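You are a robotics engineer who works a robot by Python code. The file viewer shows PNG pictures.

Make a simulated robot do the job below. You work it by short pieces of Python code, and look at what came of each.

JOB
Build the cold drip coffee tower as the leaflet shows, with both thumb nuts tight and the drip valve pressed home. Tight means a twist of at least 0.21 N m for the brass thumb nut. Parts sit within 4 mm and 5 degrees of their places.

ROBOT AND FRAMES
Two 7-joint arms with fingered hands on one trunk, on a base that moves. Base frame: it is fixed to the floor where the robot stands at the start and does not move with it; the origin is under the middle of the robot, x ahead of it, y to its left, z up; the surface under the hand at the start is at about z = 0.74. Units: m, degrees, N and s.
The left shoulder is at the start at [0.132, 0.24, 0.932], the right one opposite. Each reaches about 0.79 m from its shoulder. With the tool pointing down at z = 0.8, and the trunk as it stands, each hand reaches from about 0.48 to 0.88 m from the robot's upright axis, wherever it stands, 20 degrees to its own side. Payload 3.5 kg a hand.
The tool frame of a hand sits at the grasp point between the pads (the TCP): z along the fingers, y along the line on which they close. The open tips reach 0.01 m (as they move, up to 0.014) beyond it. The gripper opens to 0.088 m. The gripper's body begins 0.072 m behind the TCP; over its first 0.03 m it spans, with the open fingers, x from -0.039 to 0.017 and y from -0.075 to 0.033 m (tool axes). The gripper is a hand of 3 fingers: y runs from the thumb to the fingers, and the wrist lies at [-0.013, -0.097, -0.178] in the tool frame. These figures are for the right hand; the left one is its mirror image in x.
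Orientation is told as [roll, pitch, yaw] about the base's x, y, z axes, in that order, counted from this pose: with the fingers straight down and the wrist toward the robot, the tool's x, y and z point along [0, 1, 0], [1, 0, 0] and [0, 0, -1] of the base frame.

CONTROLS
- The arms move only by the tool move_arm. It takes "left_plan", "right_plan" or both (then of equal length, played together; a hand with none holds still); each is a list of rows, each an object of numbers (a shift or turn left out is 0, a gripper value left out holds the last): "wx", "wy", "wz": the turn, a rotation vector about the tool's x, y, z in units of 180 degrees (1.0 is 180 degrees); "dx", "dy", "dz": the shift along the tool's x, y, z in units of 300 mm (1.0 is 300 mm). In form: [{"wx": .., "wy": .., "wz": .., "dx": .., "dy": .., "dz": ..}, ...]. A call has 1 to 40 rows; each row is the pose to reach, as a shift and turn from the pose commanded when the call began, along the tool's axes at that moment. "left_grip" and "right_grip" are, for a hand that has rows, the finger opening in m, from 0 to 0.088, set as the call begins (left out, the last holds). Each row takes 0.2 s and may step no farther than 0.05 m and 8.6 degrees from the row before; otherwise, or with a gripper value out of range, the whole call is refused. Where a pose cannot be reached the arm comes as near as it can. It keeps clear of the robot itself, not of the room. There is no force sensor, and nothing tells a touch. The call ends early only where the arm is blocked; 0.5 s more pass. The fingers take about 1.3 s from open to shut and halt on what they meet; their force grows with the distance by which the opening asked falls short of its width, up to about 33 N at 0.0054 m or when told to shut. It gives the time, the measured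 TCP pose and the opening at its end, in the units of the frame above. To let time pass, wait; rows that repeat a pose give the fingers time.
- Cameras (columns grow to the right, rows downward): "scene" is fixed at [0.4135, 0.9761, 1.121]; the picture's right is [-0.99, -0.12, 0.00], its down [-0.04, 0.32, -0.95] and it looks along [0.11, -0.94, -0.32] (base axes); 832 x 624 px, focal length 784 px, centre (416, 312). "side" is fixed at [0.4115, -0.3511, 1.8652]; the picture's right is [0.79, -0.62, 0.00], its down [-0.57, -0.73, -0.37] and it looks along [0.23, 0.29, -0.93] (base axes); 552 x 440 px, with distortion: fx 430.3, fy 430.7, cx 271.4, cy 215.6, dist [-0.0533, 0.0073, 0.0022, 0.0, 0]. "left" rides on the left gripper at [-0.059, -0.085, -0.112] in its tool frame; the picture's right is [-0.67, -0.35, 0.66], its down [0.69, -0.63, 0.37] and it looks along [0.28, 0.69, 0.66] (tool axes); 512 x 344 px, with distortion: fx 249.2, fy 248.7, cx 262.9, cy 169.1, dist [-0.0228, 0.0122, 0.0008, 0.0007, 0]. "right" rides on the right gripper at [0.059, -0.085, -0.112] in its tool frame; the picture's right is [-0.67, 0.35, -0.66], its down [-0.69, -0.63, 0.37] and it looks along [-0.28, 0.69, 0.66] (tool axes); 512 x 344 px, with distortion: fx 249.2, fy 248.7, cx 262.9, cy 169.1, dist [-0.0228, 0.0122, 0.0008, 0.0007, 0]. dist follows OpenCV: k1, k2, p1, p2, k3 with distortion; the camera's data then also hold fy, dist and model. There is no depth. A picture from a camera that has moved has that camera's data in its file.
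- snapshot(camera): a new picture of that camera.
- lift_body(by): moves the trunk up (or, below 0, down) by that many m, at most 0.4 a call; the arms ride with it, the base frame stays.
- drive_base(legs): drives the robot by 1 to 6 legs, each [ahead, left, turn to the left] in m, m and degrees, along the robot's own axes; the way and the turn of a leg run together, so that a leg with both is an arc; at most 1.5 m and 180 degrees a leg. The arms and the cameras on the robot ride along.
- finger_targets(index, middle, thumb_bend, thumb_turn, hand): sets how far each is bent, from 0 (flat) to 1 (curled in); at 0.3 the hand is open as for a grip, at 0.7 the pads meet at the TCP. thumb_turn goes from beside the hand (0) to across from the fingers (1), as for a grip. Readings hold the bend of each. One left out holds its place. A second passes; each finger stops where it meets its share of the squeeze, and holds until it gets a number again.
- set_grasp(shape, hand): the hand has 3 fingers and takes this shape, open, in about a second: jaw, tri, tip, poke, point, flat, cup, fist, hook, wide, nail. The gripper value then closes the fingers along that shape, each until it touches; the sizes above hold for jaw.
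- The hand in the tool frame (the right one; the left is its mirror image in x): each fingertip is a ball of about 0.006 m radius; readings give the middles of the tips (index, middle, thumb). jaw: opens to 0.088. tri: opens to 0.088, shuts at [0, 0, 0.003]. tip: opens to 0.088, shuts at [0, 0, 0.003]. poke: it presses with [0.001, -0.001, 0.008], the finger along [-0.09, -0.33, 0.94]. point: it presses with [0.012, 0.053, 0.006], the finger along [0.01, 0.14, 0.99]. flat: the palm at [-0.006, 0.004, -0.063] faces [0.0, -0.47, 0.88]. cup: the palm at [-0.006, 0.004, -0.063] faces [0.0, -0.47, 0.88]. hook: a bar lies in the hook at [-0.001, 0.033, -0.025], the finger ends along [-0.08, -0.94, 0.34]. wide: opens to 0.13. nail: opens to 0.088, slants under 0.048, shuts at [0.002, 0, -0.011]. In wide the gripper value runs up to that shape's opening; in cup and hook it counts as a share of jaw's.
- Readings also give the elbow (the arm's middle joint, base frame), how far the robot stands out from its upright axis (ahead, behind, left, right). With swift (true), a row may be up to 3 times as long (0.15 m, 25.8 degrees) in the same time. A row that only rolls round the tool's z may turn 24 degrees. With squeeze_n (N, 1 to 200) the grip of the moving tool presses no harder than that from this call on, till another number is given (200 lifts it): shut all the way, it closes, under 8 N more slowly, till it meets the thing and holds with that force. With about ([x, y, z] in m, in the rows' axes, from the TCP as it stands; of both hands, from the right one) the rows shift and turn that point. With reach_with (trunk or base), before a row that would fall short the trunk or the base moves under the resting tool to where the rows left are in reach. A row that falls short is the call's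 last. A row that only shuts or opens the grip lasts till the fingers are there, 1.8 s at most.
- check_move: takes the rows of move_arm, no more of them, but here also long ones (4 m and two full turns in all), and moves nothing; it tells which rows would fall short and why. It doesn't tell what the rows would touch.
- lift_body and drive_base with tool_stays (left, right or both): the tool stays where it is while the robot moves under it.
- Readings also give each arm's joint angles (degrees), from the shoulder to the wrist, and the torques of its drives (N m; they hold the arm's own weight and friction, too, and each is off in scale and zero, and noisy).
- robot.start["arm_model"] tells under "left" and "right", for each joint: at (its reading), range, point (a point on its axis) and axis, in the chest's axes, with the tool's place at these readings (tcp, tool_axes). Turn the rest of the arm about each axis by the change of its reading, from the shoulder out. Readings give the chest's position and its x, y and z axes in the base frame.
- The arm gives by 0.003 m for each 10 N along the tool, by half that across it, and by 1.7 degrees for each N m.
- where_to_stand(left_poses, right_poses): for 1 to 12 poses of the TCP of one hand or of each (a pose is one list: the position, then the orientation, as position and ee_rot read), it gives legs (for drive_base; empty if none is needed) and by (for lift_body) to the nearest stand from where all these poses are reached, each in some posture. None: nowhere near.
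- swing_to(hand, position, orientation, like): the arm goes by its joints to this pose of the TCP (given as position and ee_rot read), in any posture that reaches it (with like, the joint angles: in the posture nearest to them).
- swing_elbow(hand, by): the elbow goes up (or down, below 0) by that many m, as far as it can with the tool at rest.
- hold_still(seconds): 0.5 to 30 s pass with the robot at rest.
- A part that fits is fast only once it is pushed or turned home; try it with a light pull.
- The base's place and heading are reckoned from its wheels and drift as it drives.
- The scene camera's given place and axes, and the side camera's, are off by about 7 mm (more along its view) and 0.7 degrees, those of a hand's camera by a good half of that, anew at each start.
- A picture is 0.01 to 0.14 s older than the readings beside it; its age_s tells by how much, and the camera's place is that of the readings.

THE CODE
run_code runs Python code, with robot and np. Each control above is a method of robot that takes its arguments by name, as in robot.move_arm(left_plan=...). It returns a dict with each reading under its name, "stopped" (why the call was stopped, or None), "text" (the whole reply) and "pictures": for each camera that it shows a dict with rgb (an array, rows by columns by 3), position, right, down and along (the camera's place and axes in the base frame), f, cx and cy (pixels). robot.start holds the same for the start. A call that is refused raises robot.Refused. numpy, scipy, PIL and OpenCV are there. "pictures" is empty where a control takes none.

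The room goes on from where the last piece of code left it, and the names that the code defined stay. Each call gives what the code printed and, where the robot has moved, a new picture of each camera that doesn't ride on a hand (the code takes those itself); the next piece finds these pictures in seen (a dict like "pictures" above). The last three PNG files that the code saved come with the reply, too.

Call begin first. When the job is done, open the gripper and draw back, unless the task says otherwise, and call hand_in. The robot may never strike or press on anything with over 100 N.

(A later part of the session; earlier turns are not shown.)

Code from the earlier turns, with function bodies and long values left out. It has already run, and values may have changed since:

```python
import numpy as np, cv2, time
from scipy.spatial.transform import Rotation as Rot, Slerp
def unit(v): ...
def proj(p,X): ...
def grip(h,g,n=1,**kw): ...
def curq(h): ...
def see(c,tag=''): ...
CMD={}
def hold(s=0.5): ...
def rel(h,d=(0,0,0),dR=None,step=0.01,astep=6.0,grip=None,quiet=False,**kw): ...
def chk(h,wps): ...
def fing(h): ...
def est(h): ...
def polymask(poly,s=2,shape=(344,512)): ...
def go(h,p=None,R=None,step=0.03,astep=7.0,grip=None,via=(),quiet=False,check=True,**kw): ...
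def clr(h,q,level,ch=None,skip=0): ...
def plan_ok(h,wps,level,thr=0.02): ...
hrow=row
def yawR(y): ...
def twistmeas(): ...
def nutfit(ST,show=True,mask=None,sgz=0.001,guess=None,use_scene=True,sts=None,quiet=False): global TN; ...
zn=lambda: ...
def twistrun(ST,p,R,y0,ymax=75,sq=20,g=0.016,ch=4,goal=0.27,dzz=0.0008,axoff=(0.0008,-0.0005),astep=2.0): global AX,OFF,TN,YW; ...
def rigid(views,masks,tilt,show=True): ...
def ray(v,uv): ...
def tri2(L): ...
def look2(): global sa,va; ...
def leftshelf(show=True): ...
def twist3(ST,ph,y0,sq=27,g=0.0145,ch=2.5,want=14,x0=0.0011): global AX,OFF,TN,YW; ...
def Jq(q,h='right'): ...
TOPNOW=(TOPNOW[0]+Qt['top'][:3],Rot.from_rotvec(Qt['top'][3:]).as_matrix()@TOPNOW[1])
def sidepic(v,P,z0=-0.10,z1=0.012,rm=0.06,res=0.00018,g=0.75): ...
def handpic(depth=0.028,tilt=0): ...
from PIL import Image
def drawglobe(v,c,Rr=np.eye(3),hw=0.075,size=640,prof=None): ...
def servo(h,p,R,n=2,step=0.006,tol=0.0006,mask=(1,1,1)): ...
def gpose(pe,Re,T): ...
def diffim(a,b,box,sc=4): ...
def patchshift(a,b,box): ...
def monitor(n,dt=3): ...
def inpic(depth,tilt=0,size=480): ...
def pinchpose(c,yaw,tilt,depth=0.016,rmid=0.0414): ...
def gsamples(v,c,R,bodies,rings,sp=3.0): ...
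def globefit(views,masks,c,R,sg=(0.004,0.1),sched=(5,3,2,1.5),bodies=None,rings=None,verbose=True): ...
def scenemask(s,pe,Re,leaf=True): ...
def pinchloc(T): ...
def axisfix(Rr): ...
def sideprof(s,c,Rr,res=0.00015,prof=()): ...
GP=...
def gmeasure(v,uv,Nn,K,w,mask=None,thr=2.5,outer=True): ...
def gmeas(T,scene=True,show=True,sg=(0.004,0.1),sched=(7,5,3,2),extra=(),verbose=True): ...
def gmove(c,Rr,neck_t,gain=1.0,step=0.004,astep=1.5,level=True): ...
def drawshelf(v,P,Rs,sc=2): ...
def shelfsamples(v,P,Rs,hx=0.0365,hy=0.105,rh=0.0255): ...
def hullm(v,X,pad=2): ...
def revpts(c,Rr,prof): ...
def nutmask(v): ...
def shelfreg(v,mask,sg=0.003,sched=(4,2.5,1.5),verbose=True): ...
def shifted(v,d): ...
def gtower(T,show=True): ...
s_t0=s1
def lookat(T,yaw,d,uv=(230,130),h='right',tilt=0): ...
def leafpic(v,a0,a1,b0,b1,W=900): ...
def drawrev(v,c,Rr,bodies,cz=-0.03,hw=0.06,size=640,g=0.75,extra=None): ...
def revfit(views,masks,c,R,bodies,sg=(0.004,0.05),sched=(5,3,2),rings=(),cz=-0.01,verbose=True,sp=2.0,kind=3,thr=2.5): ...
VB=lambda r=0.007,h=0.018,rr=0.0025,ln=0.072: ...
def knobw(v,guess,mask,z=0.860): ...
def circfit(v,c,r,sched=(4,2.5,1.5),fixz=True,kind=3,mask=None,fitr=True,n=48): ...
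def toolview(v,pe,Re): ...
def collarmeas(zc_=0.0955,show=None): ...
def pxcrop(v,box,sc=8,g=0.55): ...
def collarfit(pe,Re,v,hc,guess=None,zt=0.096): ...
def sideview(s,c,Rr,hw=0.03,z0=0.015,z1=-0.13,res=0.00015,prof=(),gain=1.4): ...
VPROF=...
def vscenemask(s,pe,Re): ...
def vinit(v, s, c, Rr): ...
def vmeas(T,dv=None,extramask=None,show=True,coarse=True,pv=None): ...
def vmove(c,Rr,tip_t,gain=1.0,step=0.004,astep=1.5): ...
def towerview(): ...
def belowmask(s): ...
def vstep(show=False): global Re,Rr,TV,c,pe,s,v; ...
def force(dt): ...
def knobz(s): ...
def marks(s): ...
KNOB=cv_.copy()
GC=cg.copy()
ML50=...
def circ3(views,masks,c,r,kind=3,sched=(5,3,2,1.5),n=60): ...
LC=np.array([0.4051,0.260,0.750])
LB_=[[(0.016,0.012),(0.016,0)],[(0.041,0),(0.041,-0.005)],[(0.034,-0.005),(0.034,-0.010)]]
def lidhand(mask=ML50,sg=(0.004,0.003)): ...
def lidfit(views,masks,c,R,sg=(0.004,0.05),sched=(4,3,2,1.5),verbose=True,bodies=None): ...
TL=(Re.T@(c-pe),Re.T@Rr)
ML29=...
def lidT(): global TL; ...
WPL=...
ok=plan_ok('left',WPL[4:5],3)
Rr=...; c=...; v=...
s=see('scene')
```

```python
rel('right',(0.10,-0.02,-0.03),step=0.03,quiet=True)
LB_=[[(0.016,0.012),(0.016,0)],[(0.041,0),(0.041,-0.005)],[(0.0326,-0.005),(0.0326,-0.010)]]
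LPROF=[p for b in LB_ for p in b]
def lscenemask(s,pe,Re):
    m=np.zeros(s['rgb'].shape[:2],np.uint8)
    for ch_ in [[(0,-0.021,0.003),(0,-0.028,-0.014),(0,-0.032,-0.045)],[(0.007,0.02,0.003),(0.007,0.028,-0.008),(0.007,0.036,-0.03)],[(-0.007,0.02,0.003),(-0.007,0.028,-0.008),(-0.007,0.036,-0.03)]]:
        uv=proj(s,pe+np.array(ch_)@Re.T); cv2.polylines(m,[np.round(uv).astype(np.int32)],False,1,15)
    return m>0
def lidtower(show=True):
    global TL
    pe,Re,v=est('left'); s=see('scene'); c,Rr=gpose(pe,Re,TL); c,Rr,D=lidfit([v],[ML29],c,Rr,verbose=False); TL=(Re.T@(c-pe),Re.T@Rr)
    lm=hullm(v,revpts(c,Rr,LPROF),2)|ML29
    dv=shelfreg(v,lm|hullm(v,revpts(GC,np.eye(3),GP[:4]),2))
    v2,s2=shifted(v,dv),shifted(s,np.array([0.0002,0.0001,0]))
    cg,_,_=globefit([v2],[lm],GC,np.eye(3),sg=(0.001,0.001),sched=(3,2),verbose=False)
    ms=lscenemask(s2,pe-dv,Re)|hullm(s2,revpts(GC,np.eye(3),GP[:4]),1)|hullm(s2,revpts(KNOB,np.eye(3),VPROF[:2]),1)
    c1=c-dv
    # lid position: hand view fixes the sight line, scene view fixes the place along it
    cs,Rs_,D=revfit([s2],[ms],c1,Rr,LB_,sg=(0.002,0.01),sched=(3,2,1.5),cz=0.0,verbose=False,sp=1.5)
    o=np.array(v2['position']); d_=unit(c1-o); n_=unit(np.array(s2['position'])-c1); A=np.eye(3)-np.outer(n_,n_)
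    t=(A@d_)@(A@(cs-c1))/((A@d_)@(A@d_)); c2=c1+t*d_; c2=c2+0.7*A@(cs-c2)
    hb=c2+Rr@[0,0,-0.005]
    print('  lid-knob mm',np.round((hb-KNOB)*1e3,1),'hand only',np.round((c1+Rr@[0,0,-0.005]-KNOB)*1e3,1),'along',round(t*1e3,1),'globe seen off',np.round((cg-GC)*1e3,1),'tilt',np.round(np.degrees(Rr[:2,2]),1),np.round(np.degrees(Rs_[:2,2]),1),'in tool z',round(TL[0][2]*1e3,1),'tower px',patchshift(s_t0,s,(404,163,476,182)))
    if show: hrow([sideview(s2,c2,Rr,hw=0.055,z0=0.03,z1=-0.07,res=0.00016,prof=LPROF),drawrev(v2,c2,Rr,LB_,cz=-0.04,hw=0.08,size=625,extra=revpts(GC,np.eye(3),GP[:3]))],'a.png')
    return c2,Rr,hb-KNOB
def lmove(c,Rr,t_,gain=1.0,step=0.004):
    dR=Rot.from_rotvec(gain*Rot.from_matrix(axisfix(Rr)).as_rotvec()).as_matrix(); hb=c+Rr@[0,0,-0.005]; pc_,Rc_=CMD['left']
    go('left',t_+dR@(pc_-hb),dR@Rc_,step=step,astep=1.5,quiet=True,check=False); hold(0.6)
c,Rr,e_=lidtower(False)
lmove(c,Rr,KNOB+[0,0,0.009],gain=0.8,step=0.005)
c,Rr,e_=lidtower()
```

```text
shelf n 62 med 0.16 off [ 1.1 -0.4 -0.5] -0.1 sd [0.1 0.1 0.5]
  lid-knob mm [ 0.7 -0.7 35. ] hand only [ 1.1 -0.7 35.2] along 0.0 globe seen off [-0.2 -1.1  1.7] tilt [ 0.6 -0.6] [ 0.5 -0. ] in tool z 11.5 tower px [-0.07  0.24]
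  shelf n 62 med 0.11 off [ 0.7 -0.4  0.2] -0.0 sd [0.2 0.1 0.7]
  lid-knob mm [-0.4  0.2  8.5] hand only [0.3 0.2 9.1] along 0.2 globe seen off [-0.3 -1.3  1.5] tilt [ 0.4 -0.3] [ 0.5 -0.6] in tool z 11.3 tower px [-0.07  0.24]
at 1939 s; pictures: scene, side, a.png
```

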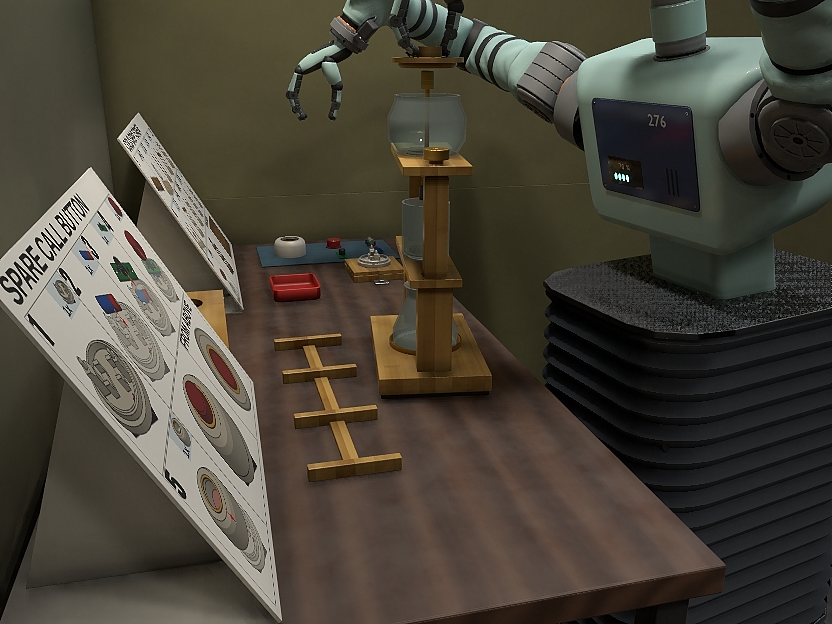

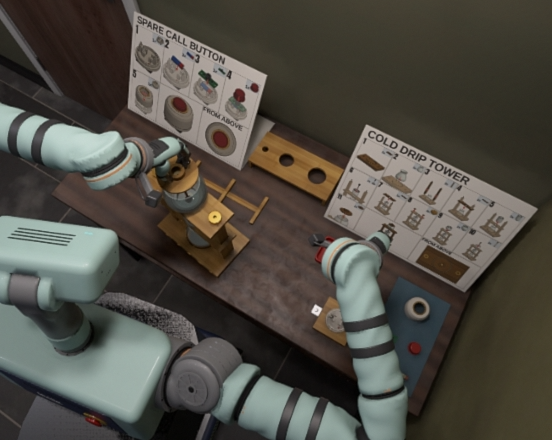

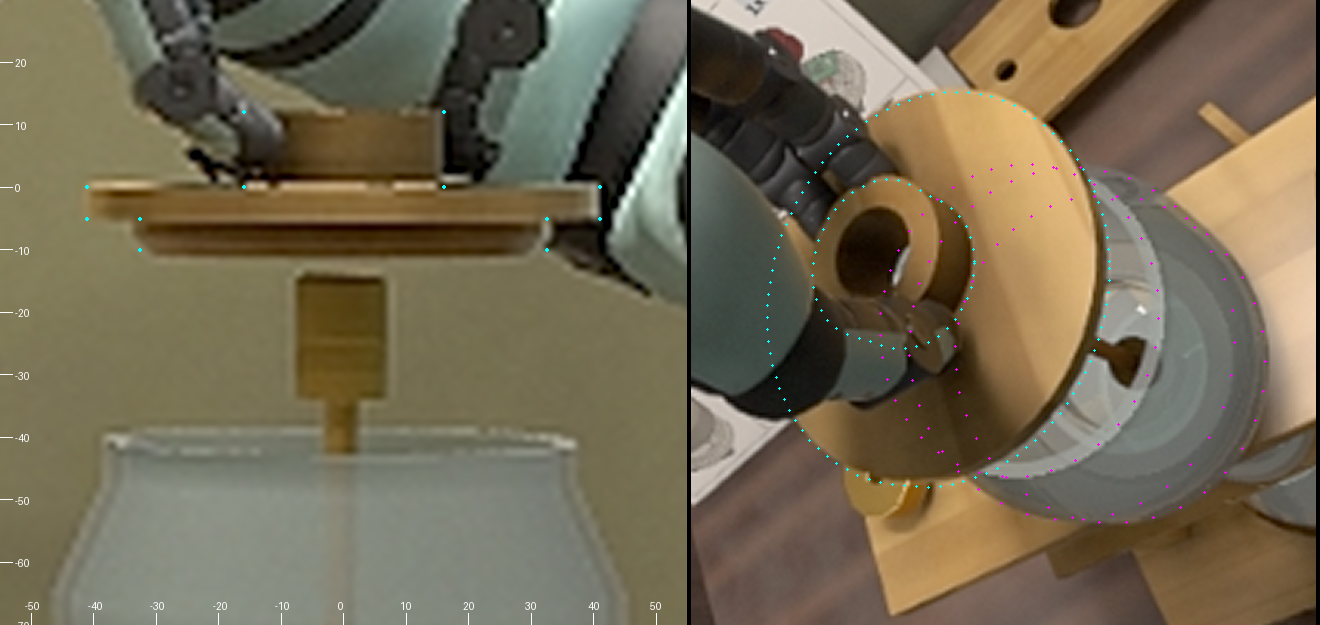

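```python
TGT=KNOB+[0,-0.0003,0]
lmove(c,Rr,TGT+[0,0,0.002],gain=0.5,step=0.003); c,Rr,e_=lidtower(False)
if np.hypot(*e_[:2])>0.0011: lmove(c,Rr,TGT+[0,0,0.0015],gain=0.0,step=0.002); c,Rr,e_=lidtower(False)
for z_ in (-0.004,-0.012,-0.019):
    if np.hypot(*e_[:2])>0.0016 or np.degrees(np.hypot(*Rr[:2,2]))>3.5: break
    lmove(c,Rr,TGT+[0,0,z_],gain=0.0,step=0.002); c,Rr,e_=lidtower(True)
```

```text
shelf n 60 med 0.14 off [ 1.  -1.2  1.2] -0.08 sd [0.2 0.1 0.6]
  lid-knob mm [0.9 0.9 1.9] hand only [1.1 0.8 2.2] along 0.1 globe seen off [-0.2 -1.3  1. ] tilt [ 0.5 -0.2] [ 0.7 -0.7] in tool z 11.3 tower px [-0.08  0.25]
  shelf n 62 med 0.11 off [ 0.6 -0.8  0.8] 0.02 sd [0.2 0.1 0.7]
  lid-knob mm [ 0.3 -0.9  2.1] hand only [ 0.8 -0.7  2.2] along -0.3 globe seen off [-0.2 -1.2  1.1] tilt [0.1 0. ] [ 0.5 -0.1] in tool z 11.5 tower px [-0.02  0.28]
  shelf n 62 med 0.1 off [0.9 0.1 0.2] -0.04 sd [0.1 0.1 0.4]
  lid-knob mm [-0.5 -0.4 -3.4] hand only [-0.2 -0.5 -3.2] along 0.1 globe seen off [-0.2 -1.2  0.8] tilt [-0.3 -0.2] [0.2 0.3] in tool z 11.4 tower px [-0.06  0.21]
  shelf n 63 med 0.11 off [ 1.4 -0.5 -0.1] -0.06 sd [0.1 0.1 0.4]
  lid-knob mm [ -0.5   0.1 -13.3] hand only [ -0.2  -0.5 -11.9] along 1.2 globe seen off [-0.2 -1.1  0.6] tilt [0.5 0.1] [ 0.5 -1.8] in tool z 11.5 tower px [-0.04  0.23]
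  shelf n 63 med 0.09 off [ 0.6  0.1 -0.6] -0.01 sd [0.1 0.1 0.5]
  lid-knob mm [  0.7  -1.1 -17.7] hand only [  1.5  -0.6 -18.1] along -0.9 globe seen off [-0.3 -1.2  0.7] tilt [ 1.  -1.1] [ 1.4 -0.8] in tool z 11.6 tower px [-0.01  0.23]
at 1947 s; pictures: scene, side, a.png
```

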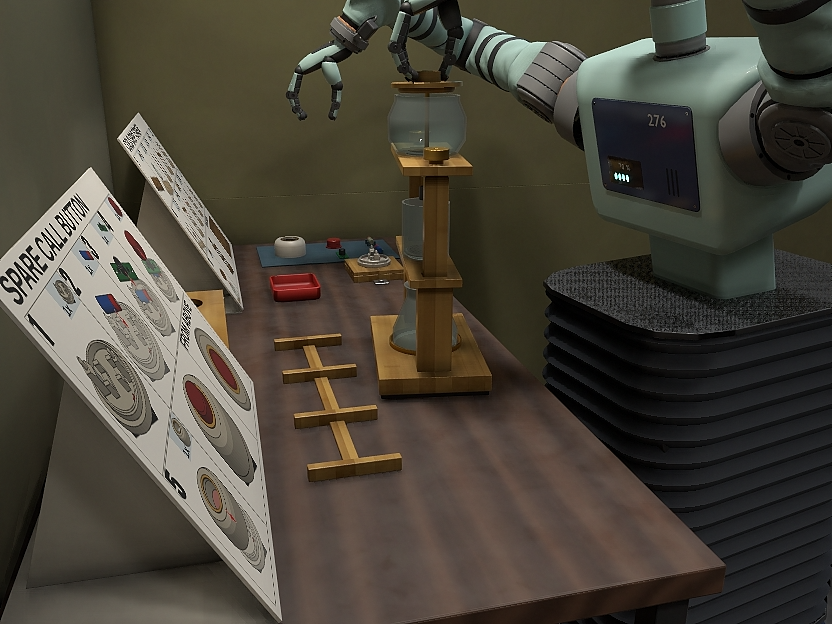

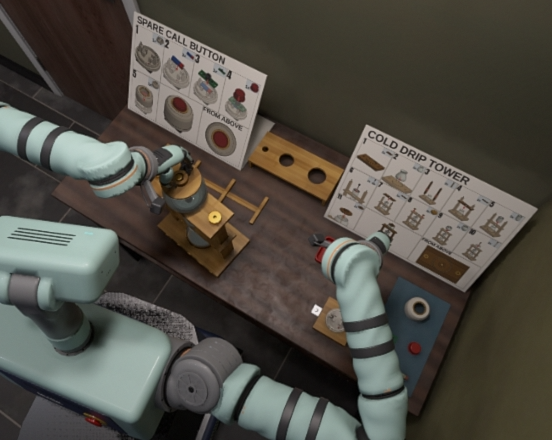

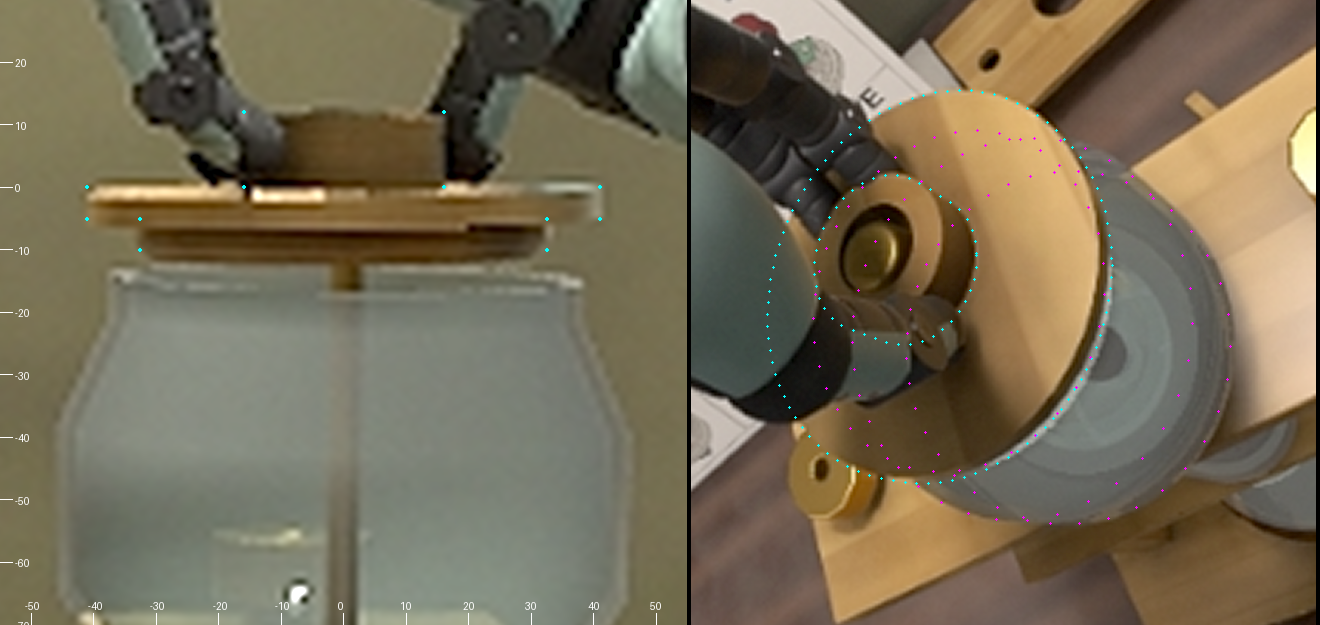

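```python
TGT=KNOB+[0,0,0]
lmove(c,Rr,TGT+[0,0,-0.0225],gain=0.5,step=0.0015); c,Rr,e_=lidtower(True)
if np.hypot(*e_[:2])<0.002 and np.degrees(np.hypot(*Rr[:2,2]))<3.5:
    lmove(c,Rr,TGT+[0,0,-0.0256],gain=0.0,step=0.001); c,Rr,e_=lidtower(True)
fing('left')
```

```text
shelf n 64 med 0.09 off [ 0.6 -0.4  0.4] -0.04 sd [0.1 0.1 0.5]
  lid-knob mm [ -0.6   1.8 -23.8] hand only [  0.2   1.4 -22.5] along 0.8 globe seen off [-0.3 -1.2  0.8] tilt [-0.1 -2.1] [ 1.1 -2.6] in tool z 10.8 tower px [-0.04  0.23]
  shelf n 63 med 0.12 off [ 1.   0.8 -0.1] -0.03 sd [0.1 0.1 0.4]
  lid-knob mm [  0.7  -0.6 -24.7] hand only [  1.3  -0.3 -24.9] along -0.6 globe seen off [-0.2 -1.3  0.9] tilt [-0.2 -0.5] [ 0.3 -0.2] in tool z 11.0 tower px [-0.07  0.18]
  gap 0.024 bend [0.59, 0.59, 0.59, 1.0] tips [[-0.0069, 0.0181, 0.0033], [0.0077, 0.0184, 0.0035], [-0.0005, -0.0189, 0.0015]]
at 1950 s; pictures: scene, side, a.png
```

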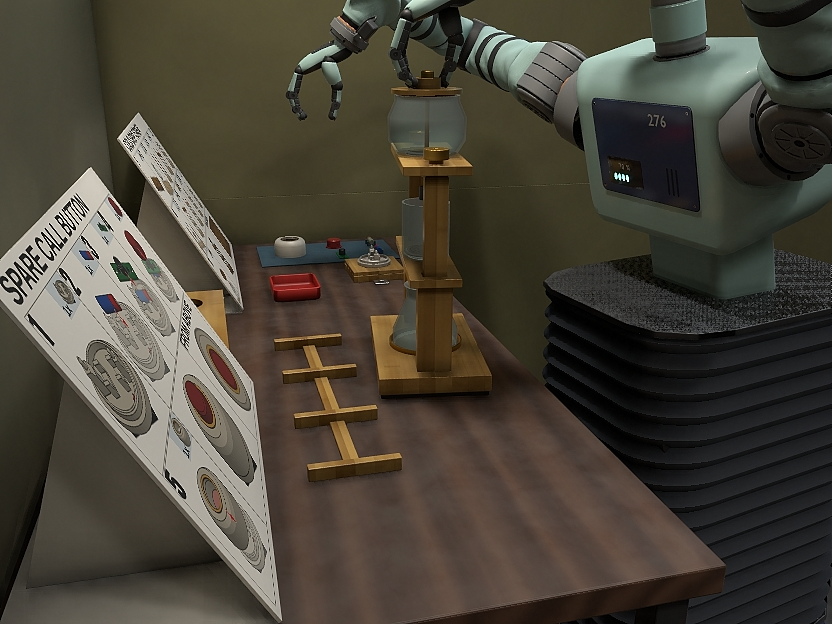

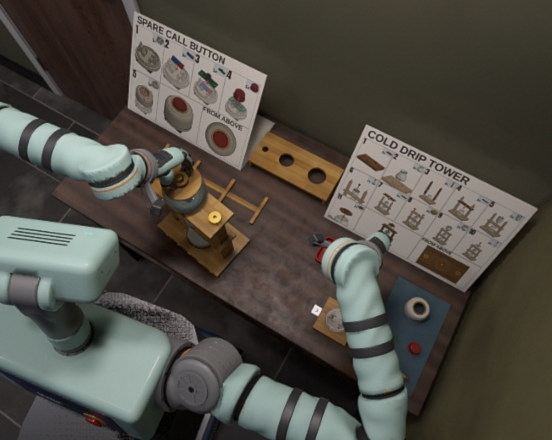

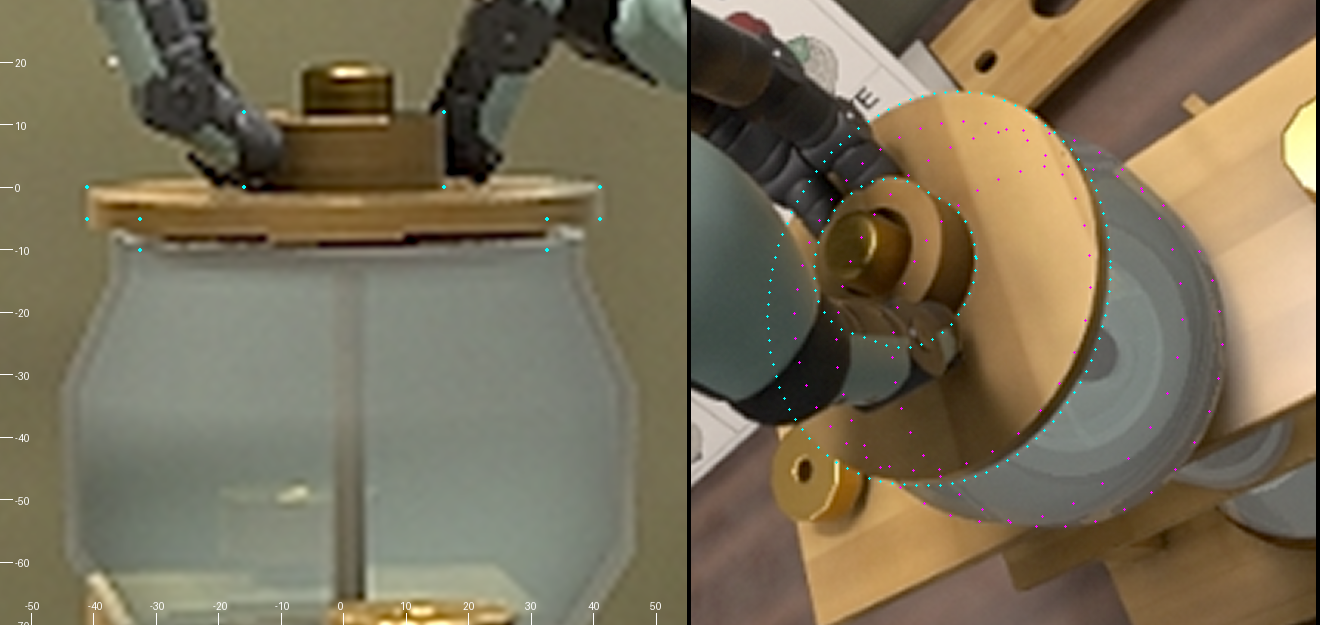

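```python
rel('left',(-0.0004,0.0002,-0.0014),step=0.001,quiet=True); hold(0.6); c,Rr,e_=lidtower(False)
grip('left',0.036,n=4,squeeze_n=8); grip('left',0.05,n=3); hold(0.5)
rel('left',(0,0,0.012),step=0.004,quiet=True); rel('left',(0,0,0.035),step=0.008,quiet=True); hold(0.6)
pe,Re,v=est('left'); s=see('scene')
c0_=GC+[0,0,0.005]; lm=hullm(v,revpts(c0_,np.eye(3),LPROF),2)|ML50
dv=shelfreg(v,lm|hullm(v,revpts(GC,np.eye(3),GP[:4]),2)); v2,s2=shifted(v,dv),shifted(s,np.array([0.0002,0.0001,0]))
cl,Rl_,D=lidfit([v2],[ML50|hullm(v2,revpts(KNOB,np.eye(3),[(0.0075,0),(0.0075,-0.009)]),1)],c0_,np.eye(3))
cs,Rs_,D=revfit([s2],[hullm(s2,revpts(GC,np.eye(3),GP[:4]),1)|hullm(s2,revpts(KNOB,np.eye(3),VPROF[:2]),1)],c0_,np.eye(3),LB_[:2],sg=(0.002,0.02),sched=(3,2,1.5),cz=0.0,sp=1.5)
print('lid vs seat mm',(cl-c0_)*1e3,(cs-c0_)*1e3)
hrow([sideview(s2,c0_,np.eye(3),hw=0.055,z0=0.03,z1=-0.09,res=0.00018,prof=LPROF[:4]),drawrev(v2,cl,Rl_,LB_[:2],cz=-0.02,hw=0.07,size=666)],'a.png')
```

```text
shelf n 66 med 0.13 off [ 0.3 -1.  -0.7] -0.17 sd [0.1 0.1 0.5]
  lid-knob mm [  0.6  -0.4 -27.1] hand only [  0.8  -0.9 -25.9] along 1.0 globe seen off [-0.2 -1.3  0.4] tilt [-0.2 -0.4] [ 0.2 -0.6] in tool z 11.2 tower px [-0.03  0.22]
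  shelf n 60 med 0.14 off [ 0.8  0.  -0.8] 0.0 sd [0.2 0.1 0.8]
 rev n [101] med 0.08 at [0.5072 0.0645 1.0765] tilt [-0.3 -0.1] sd [0.1 0.1 0.4] [0.3 0.3]
 rev n [25] med 0.17 at [0.5067 0.0651 1.0758] tilt [ 0.6 -0.2] sd [0.2 1.9 0.3] [1.1 0.6]
lid vs seat mm [ 0.627  -1.3253 -1.1853] [ 0.1869 -0.7317 -1.8939]
at 1958 s; pictures: scene, side, a.png
```

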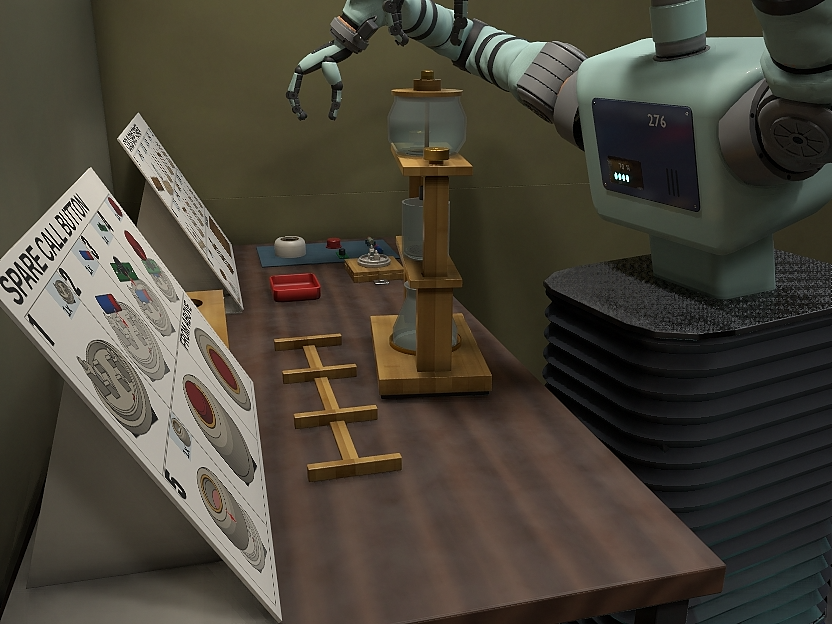

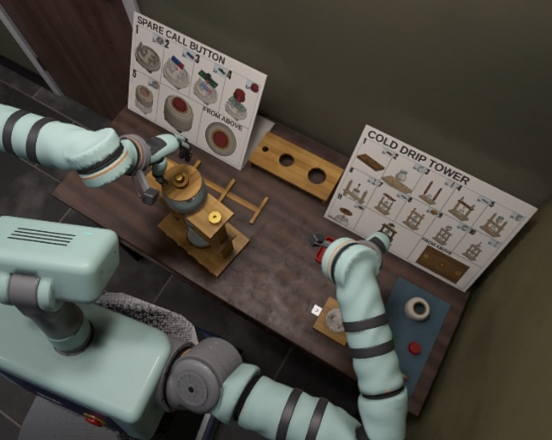

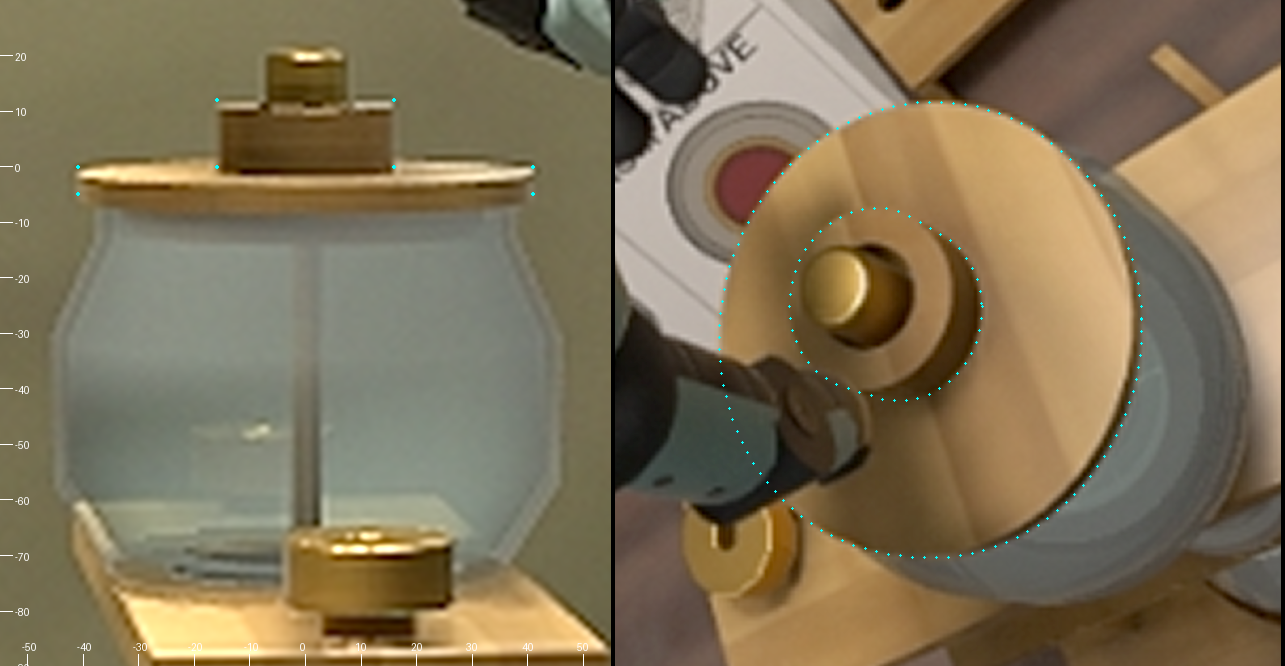

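```python
rel('left',(0,0,0.03),step=0.015,quiet=True)
wps=[(np.array([0.44,0.16,1.18]),yawR(25)),(np.array([0.40,0.30,1.14]),yawR(45)),(np.array([0.36,0.36,1.13]),yawR(55))]
print(chk('left',wps).split('\n')[0][:200]); plan_ok('left',wps,3)
go('left',*wps[0],step=0.02); hold(0.5); lv=est('left')[2]
go('left',*wps[2],via=wps[1:2]); grip('left',0.085,n=3); grip('right',0.085,n=3); hold(3)
s=see('scene'); d=see('side')
print('carafe',patchshift(s_t0,s,(388,290,418,355)),'cup',patchshift(s_t0,s,(398,195,424,262)),'filter',patchshift(s_t0,s,(415,180,426,202)),'base',patchshift(s_t0,s,(368,360,495,400)),'nut',patchshift(s_t0,s,(424,150,450,165)))
A=pxcrop(s_t0,(360,50,510,410),3,g=0.75); B_=pxcrop(s,(360,50,510,410),3,g=0.75)
hrow([A,B_,Image.fromarray(lv['rgb']).resize((1024,688),Image.LANCZOS)],'a.png')
d0=robot.start['pictures']['side']['rgb']
hrow([Image.fromarray(d0).resize((938,748),Image.LANCZOS),Image.fromarray(d['rgb']).resize((938,748),Image.LANCZOS)],'b.png')
fing('left'); fing('right')
```

```text
every row is in reach
  planned clearance tower/leaflets [0.064 0.346] [ 154.   94. -102.  118. -124.  114. -145.]
carafe [ 0.04 -0.  ] cup [-0.18  0.01] filter [0.11 0.02] base [-0.06  0.04] nut [0.33 0.01]
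  gap 0.0825 bend [0.33, 0.31, 0.33, 0.98] tips [[-0.0073, 0.0434, 0.0039], [0.0075, 0.0478, 0.0036], [0.0006, -0.0488, 0.0019]]
  gap 0.0808 bend [0.32, 0.31, 0.33, 0.98] tips [[0.0066, 0.0484, 0.0031], [-0.0081, 0.0478, 0.0031], [0.0005, -0.0495, 0.0014]]
at 1974 s; pictures: scene, side, a.png, b.png
```

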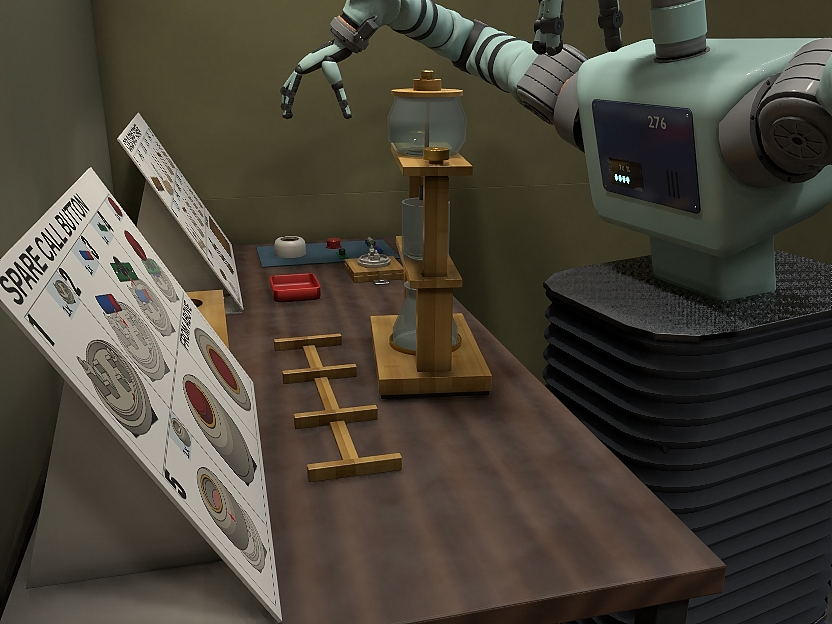

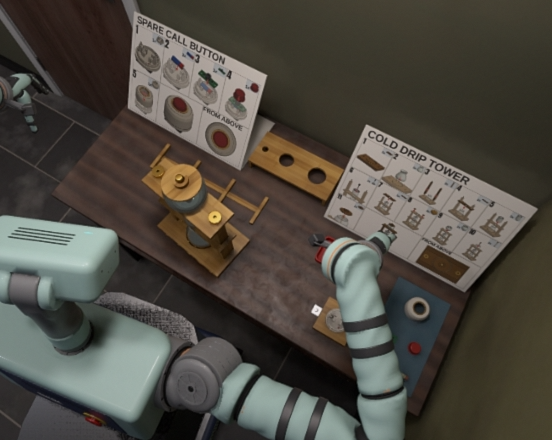

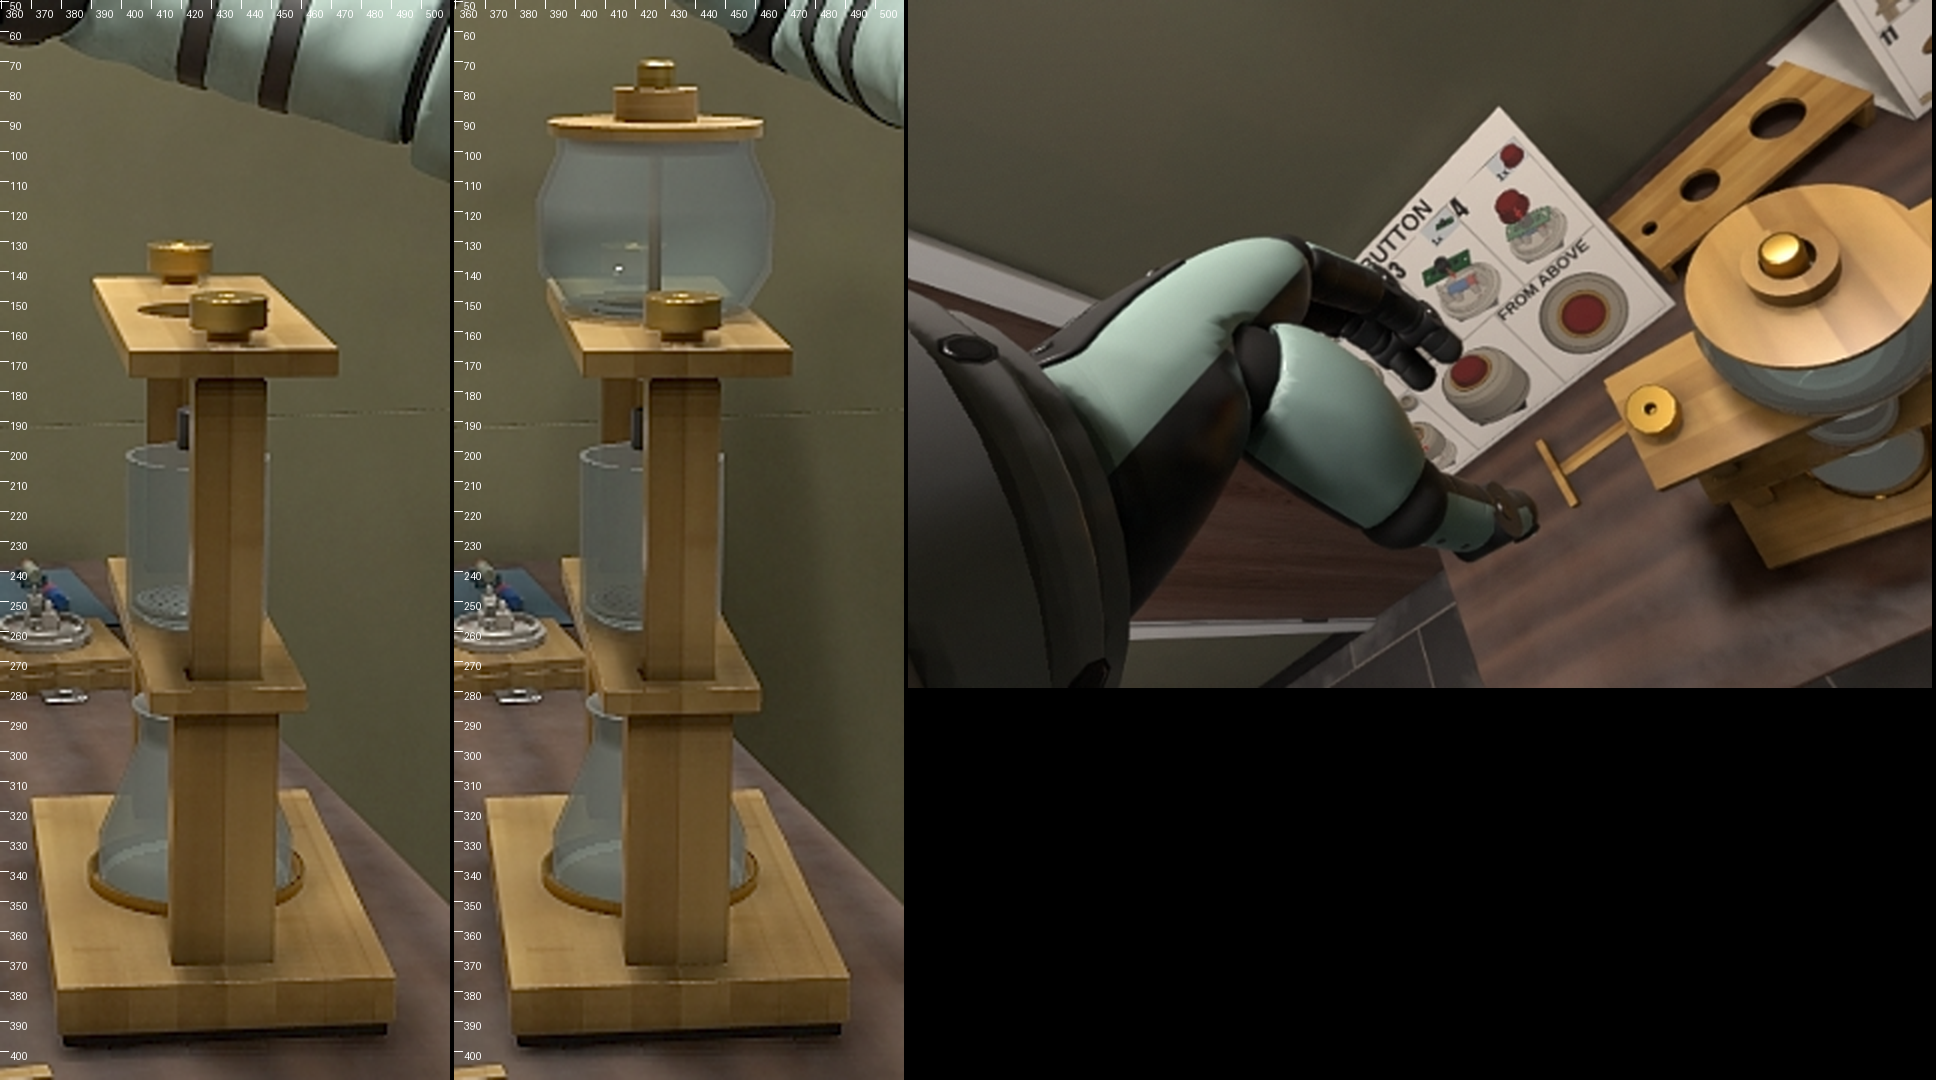

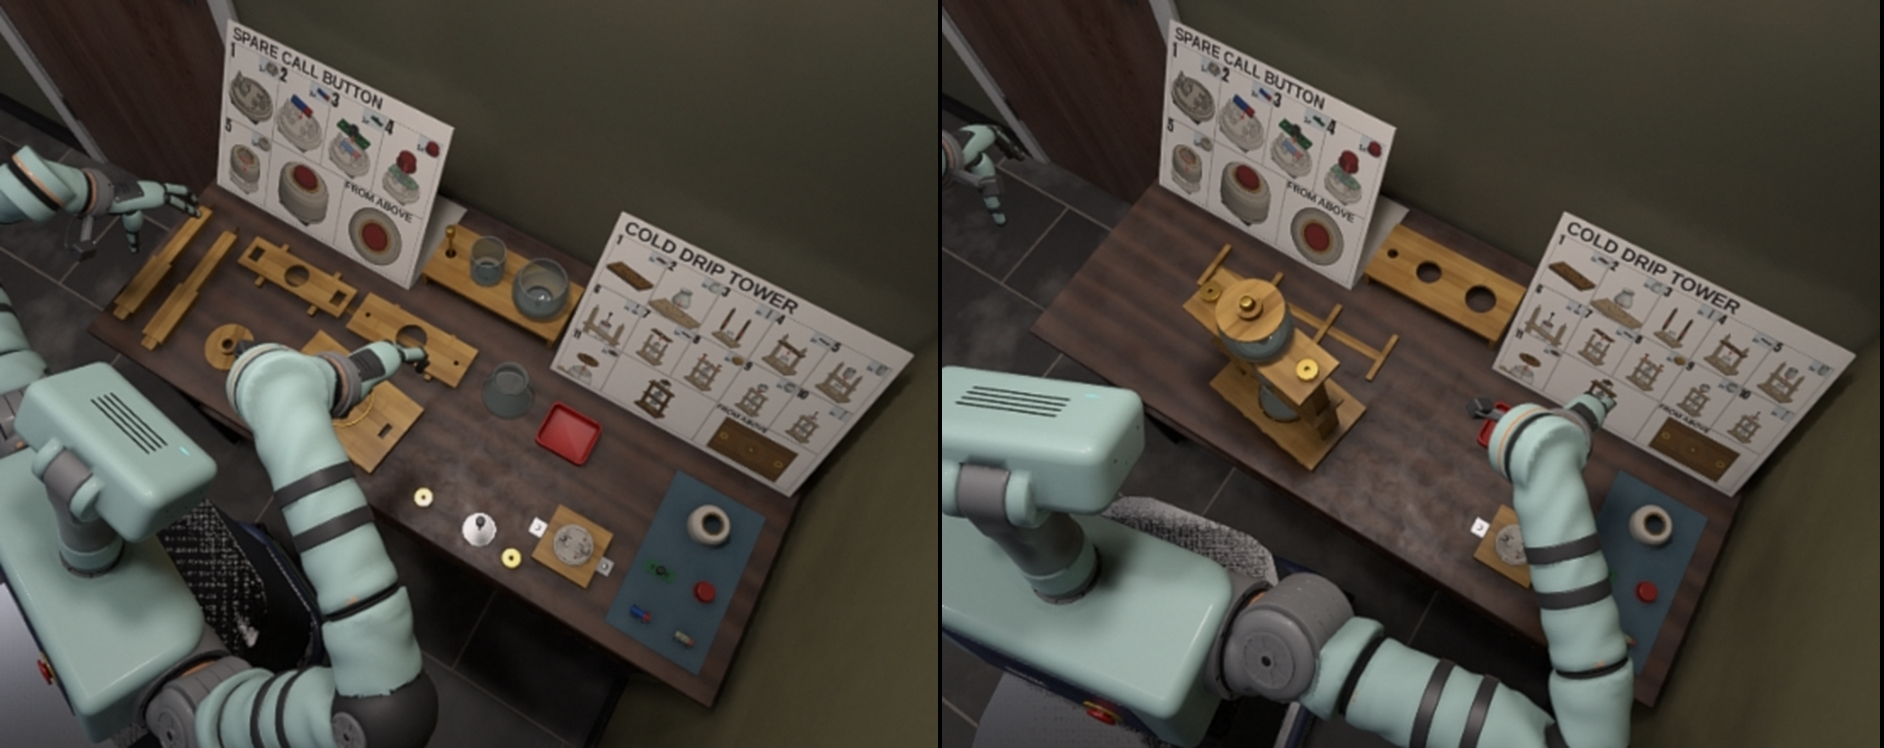

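Request:
hand_in()

```text
Handed in.
```

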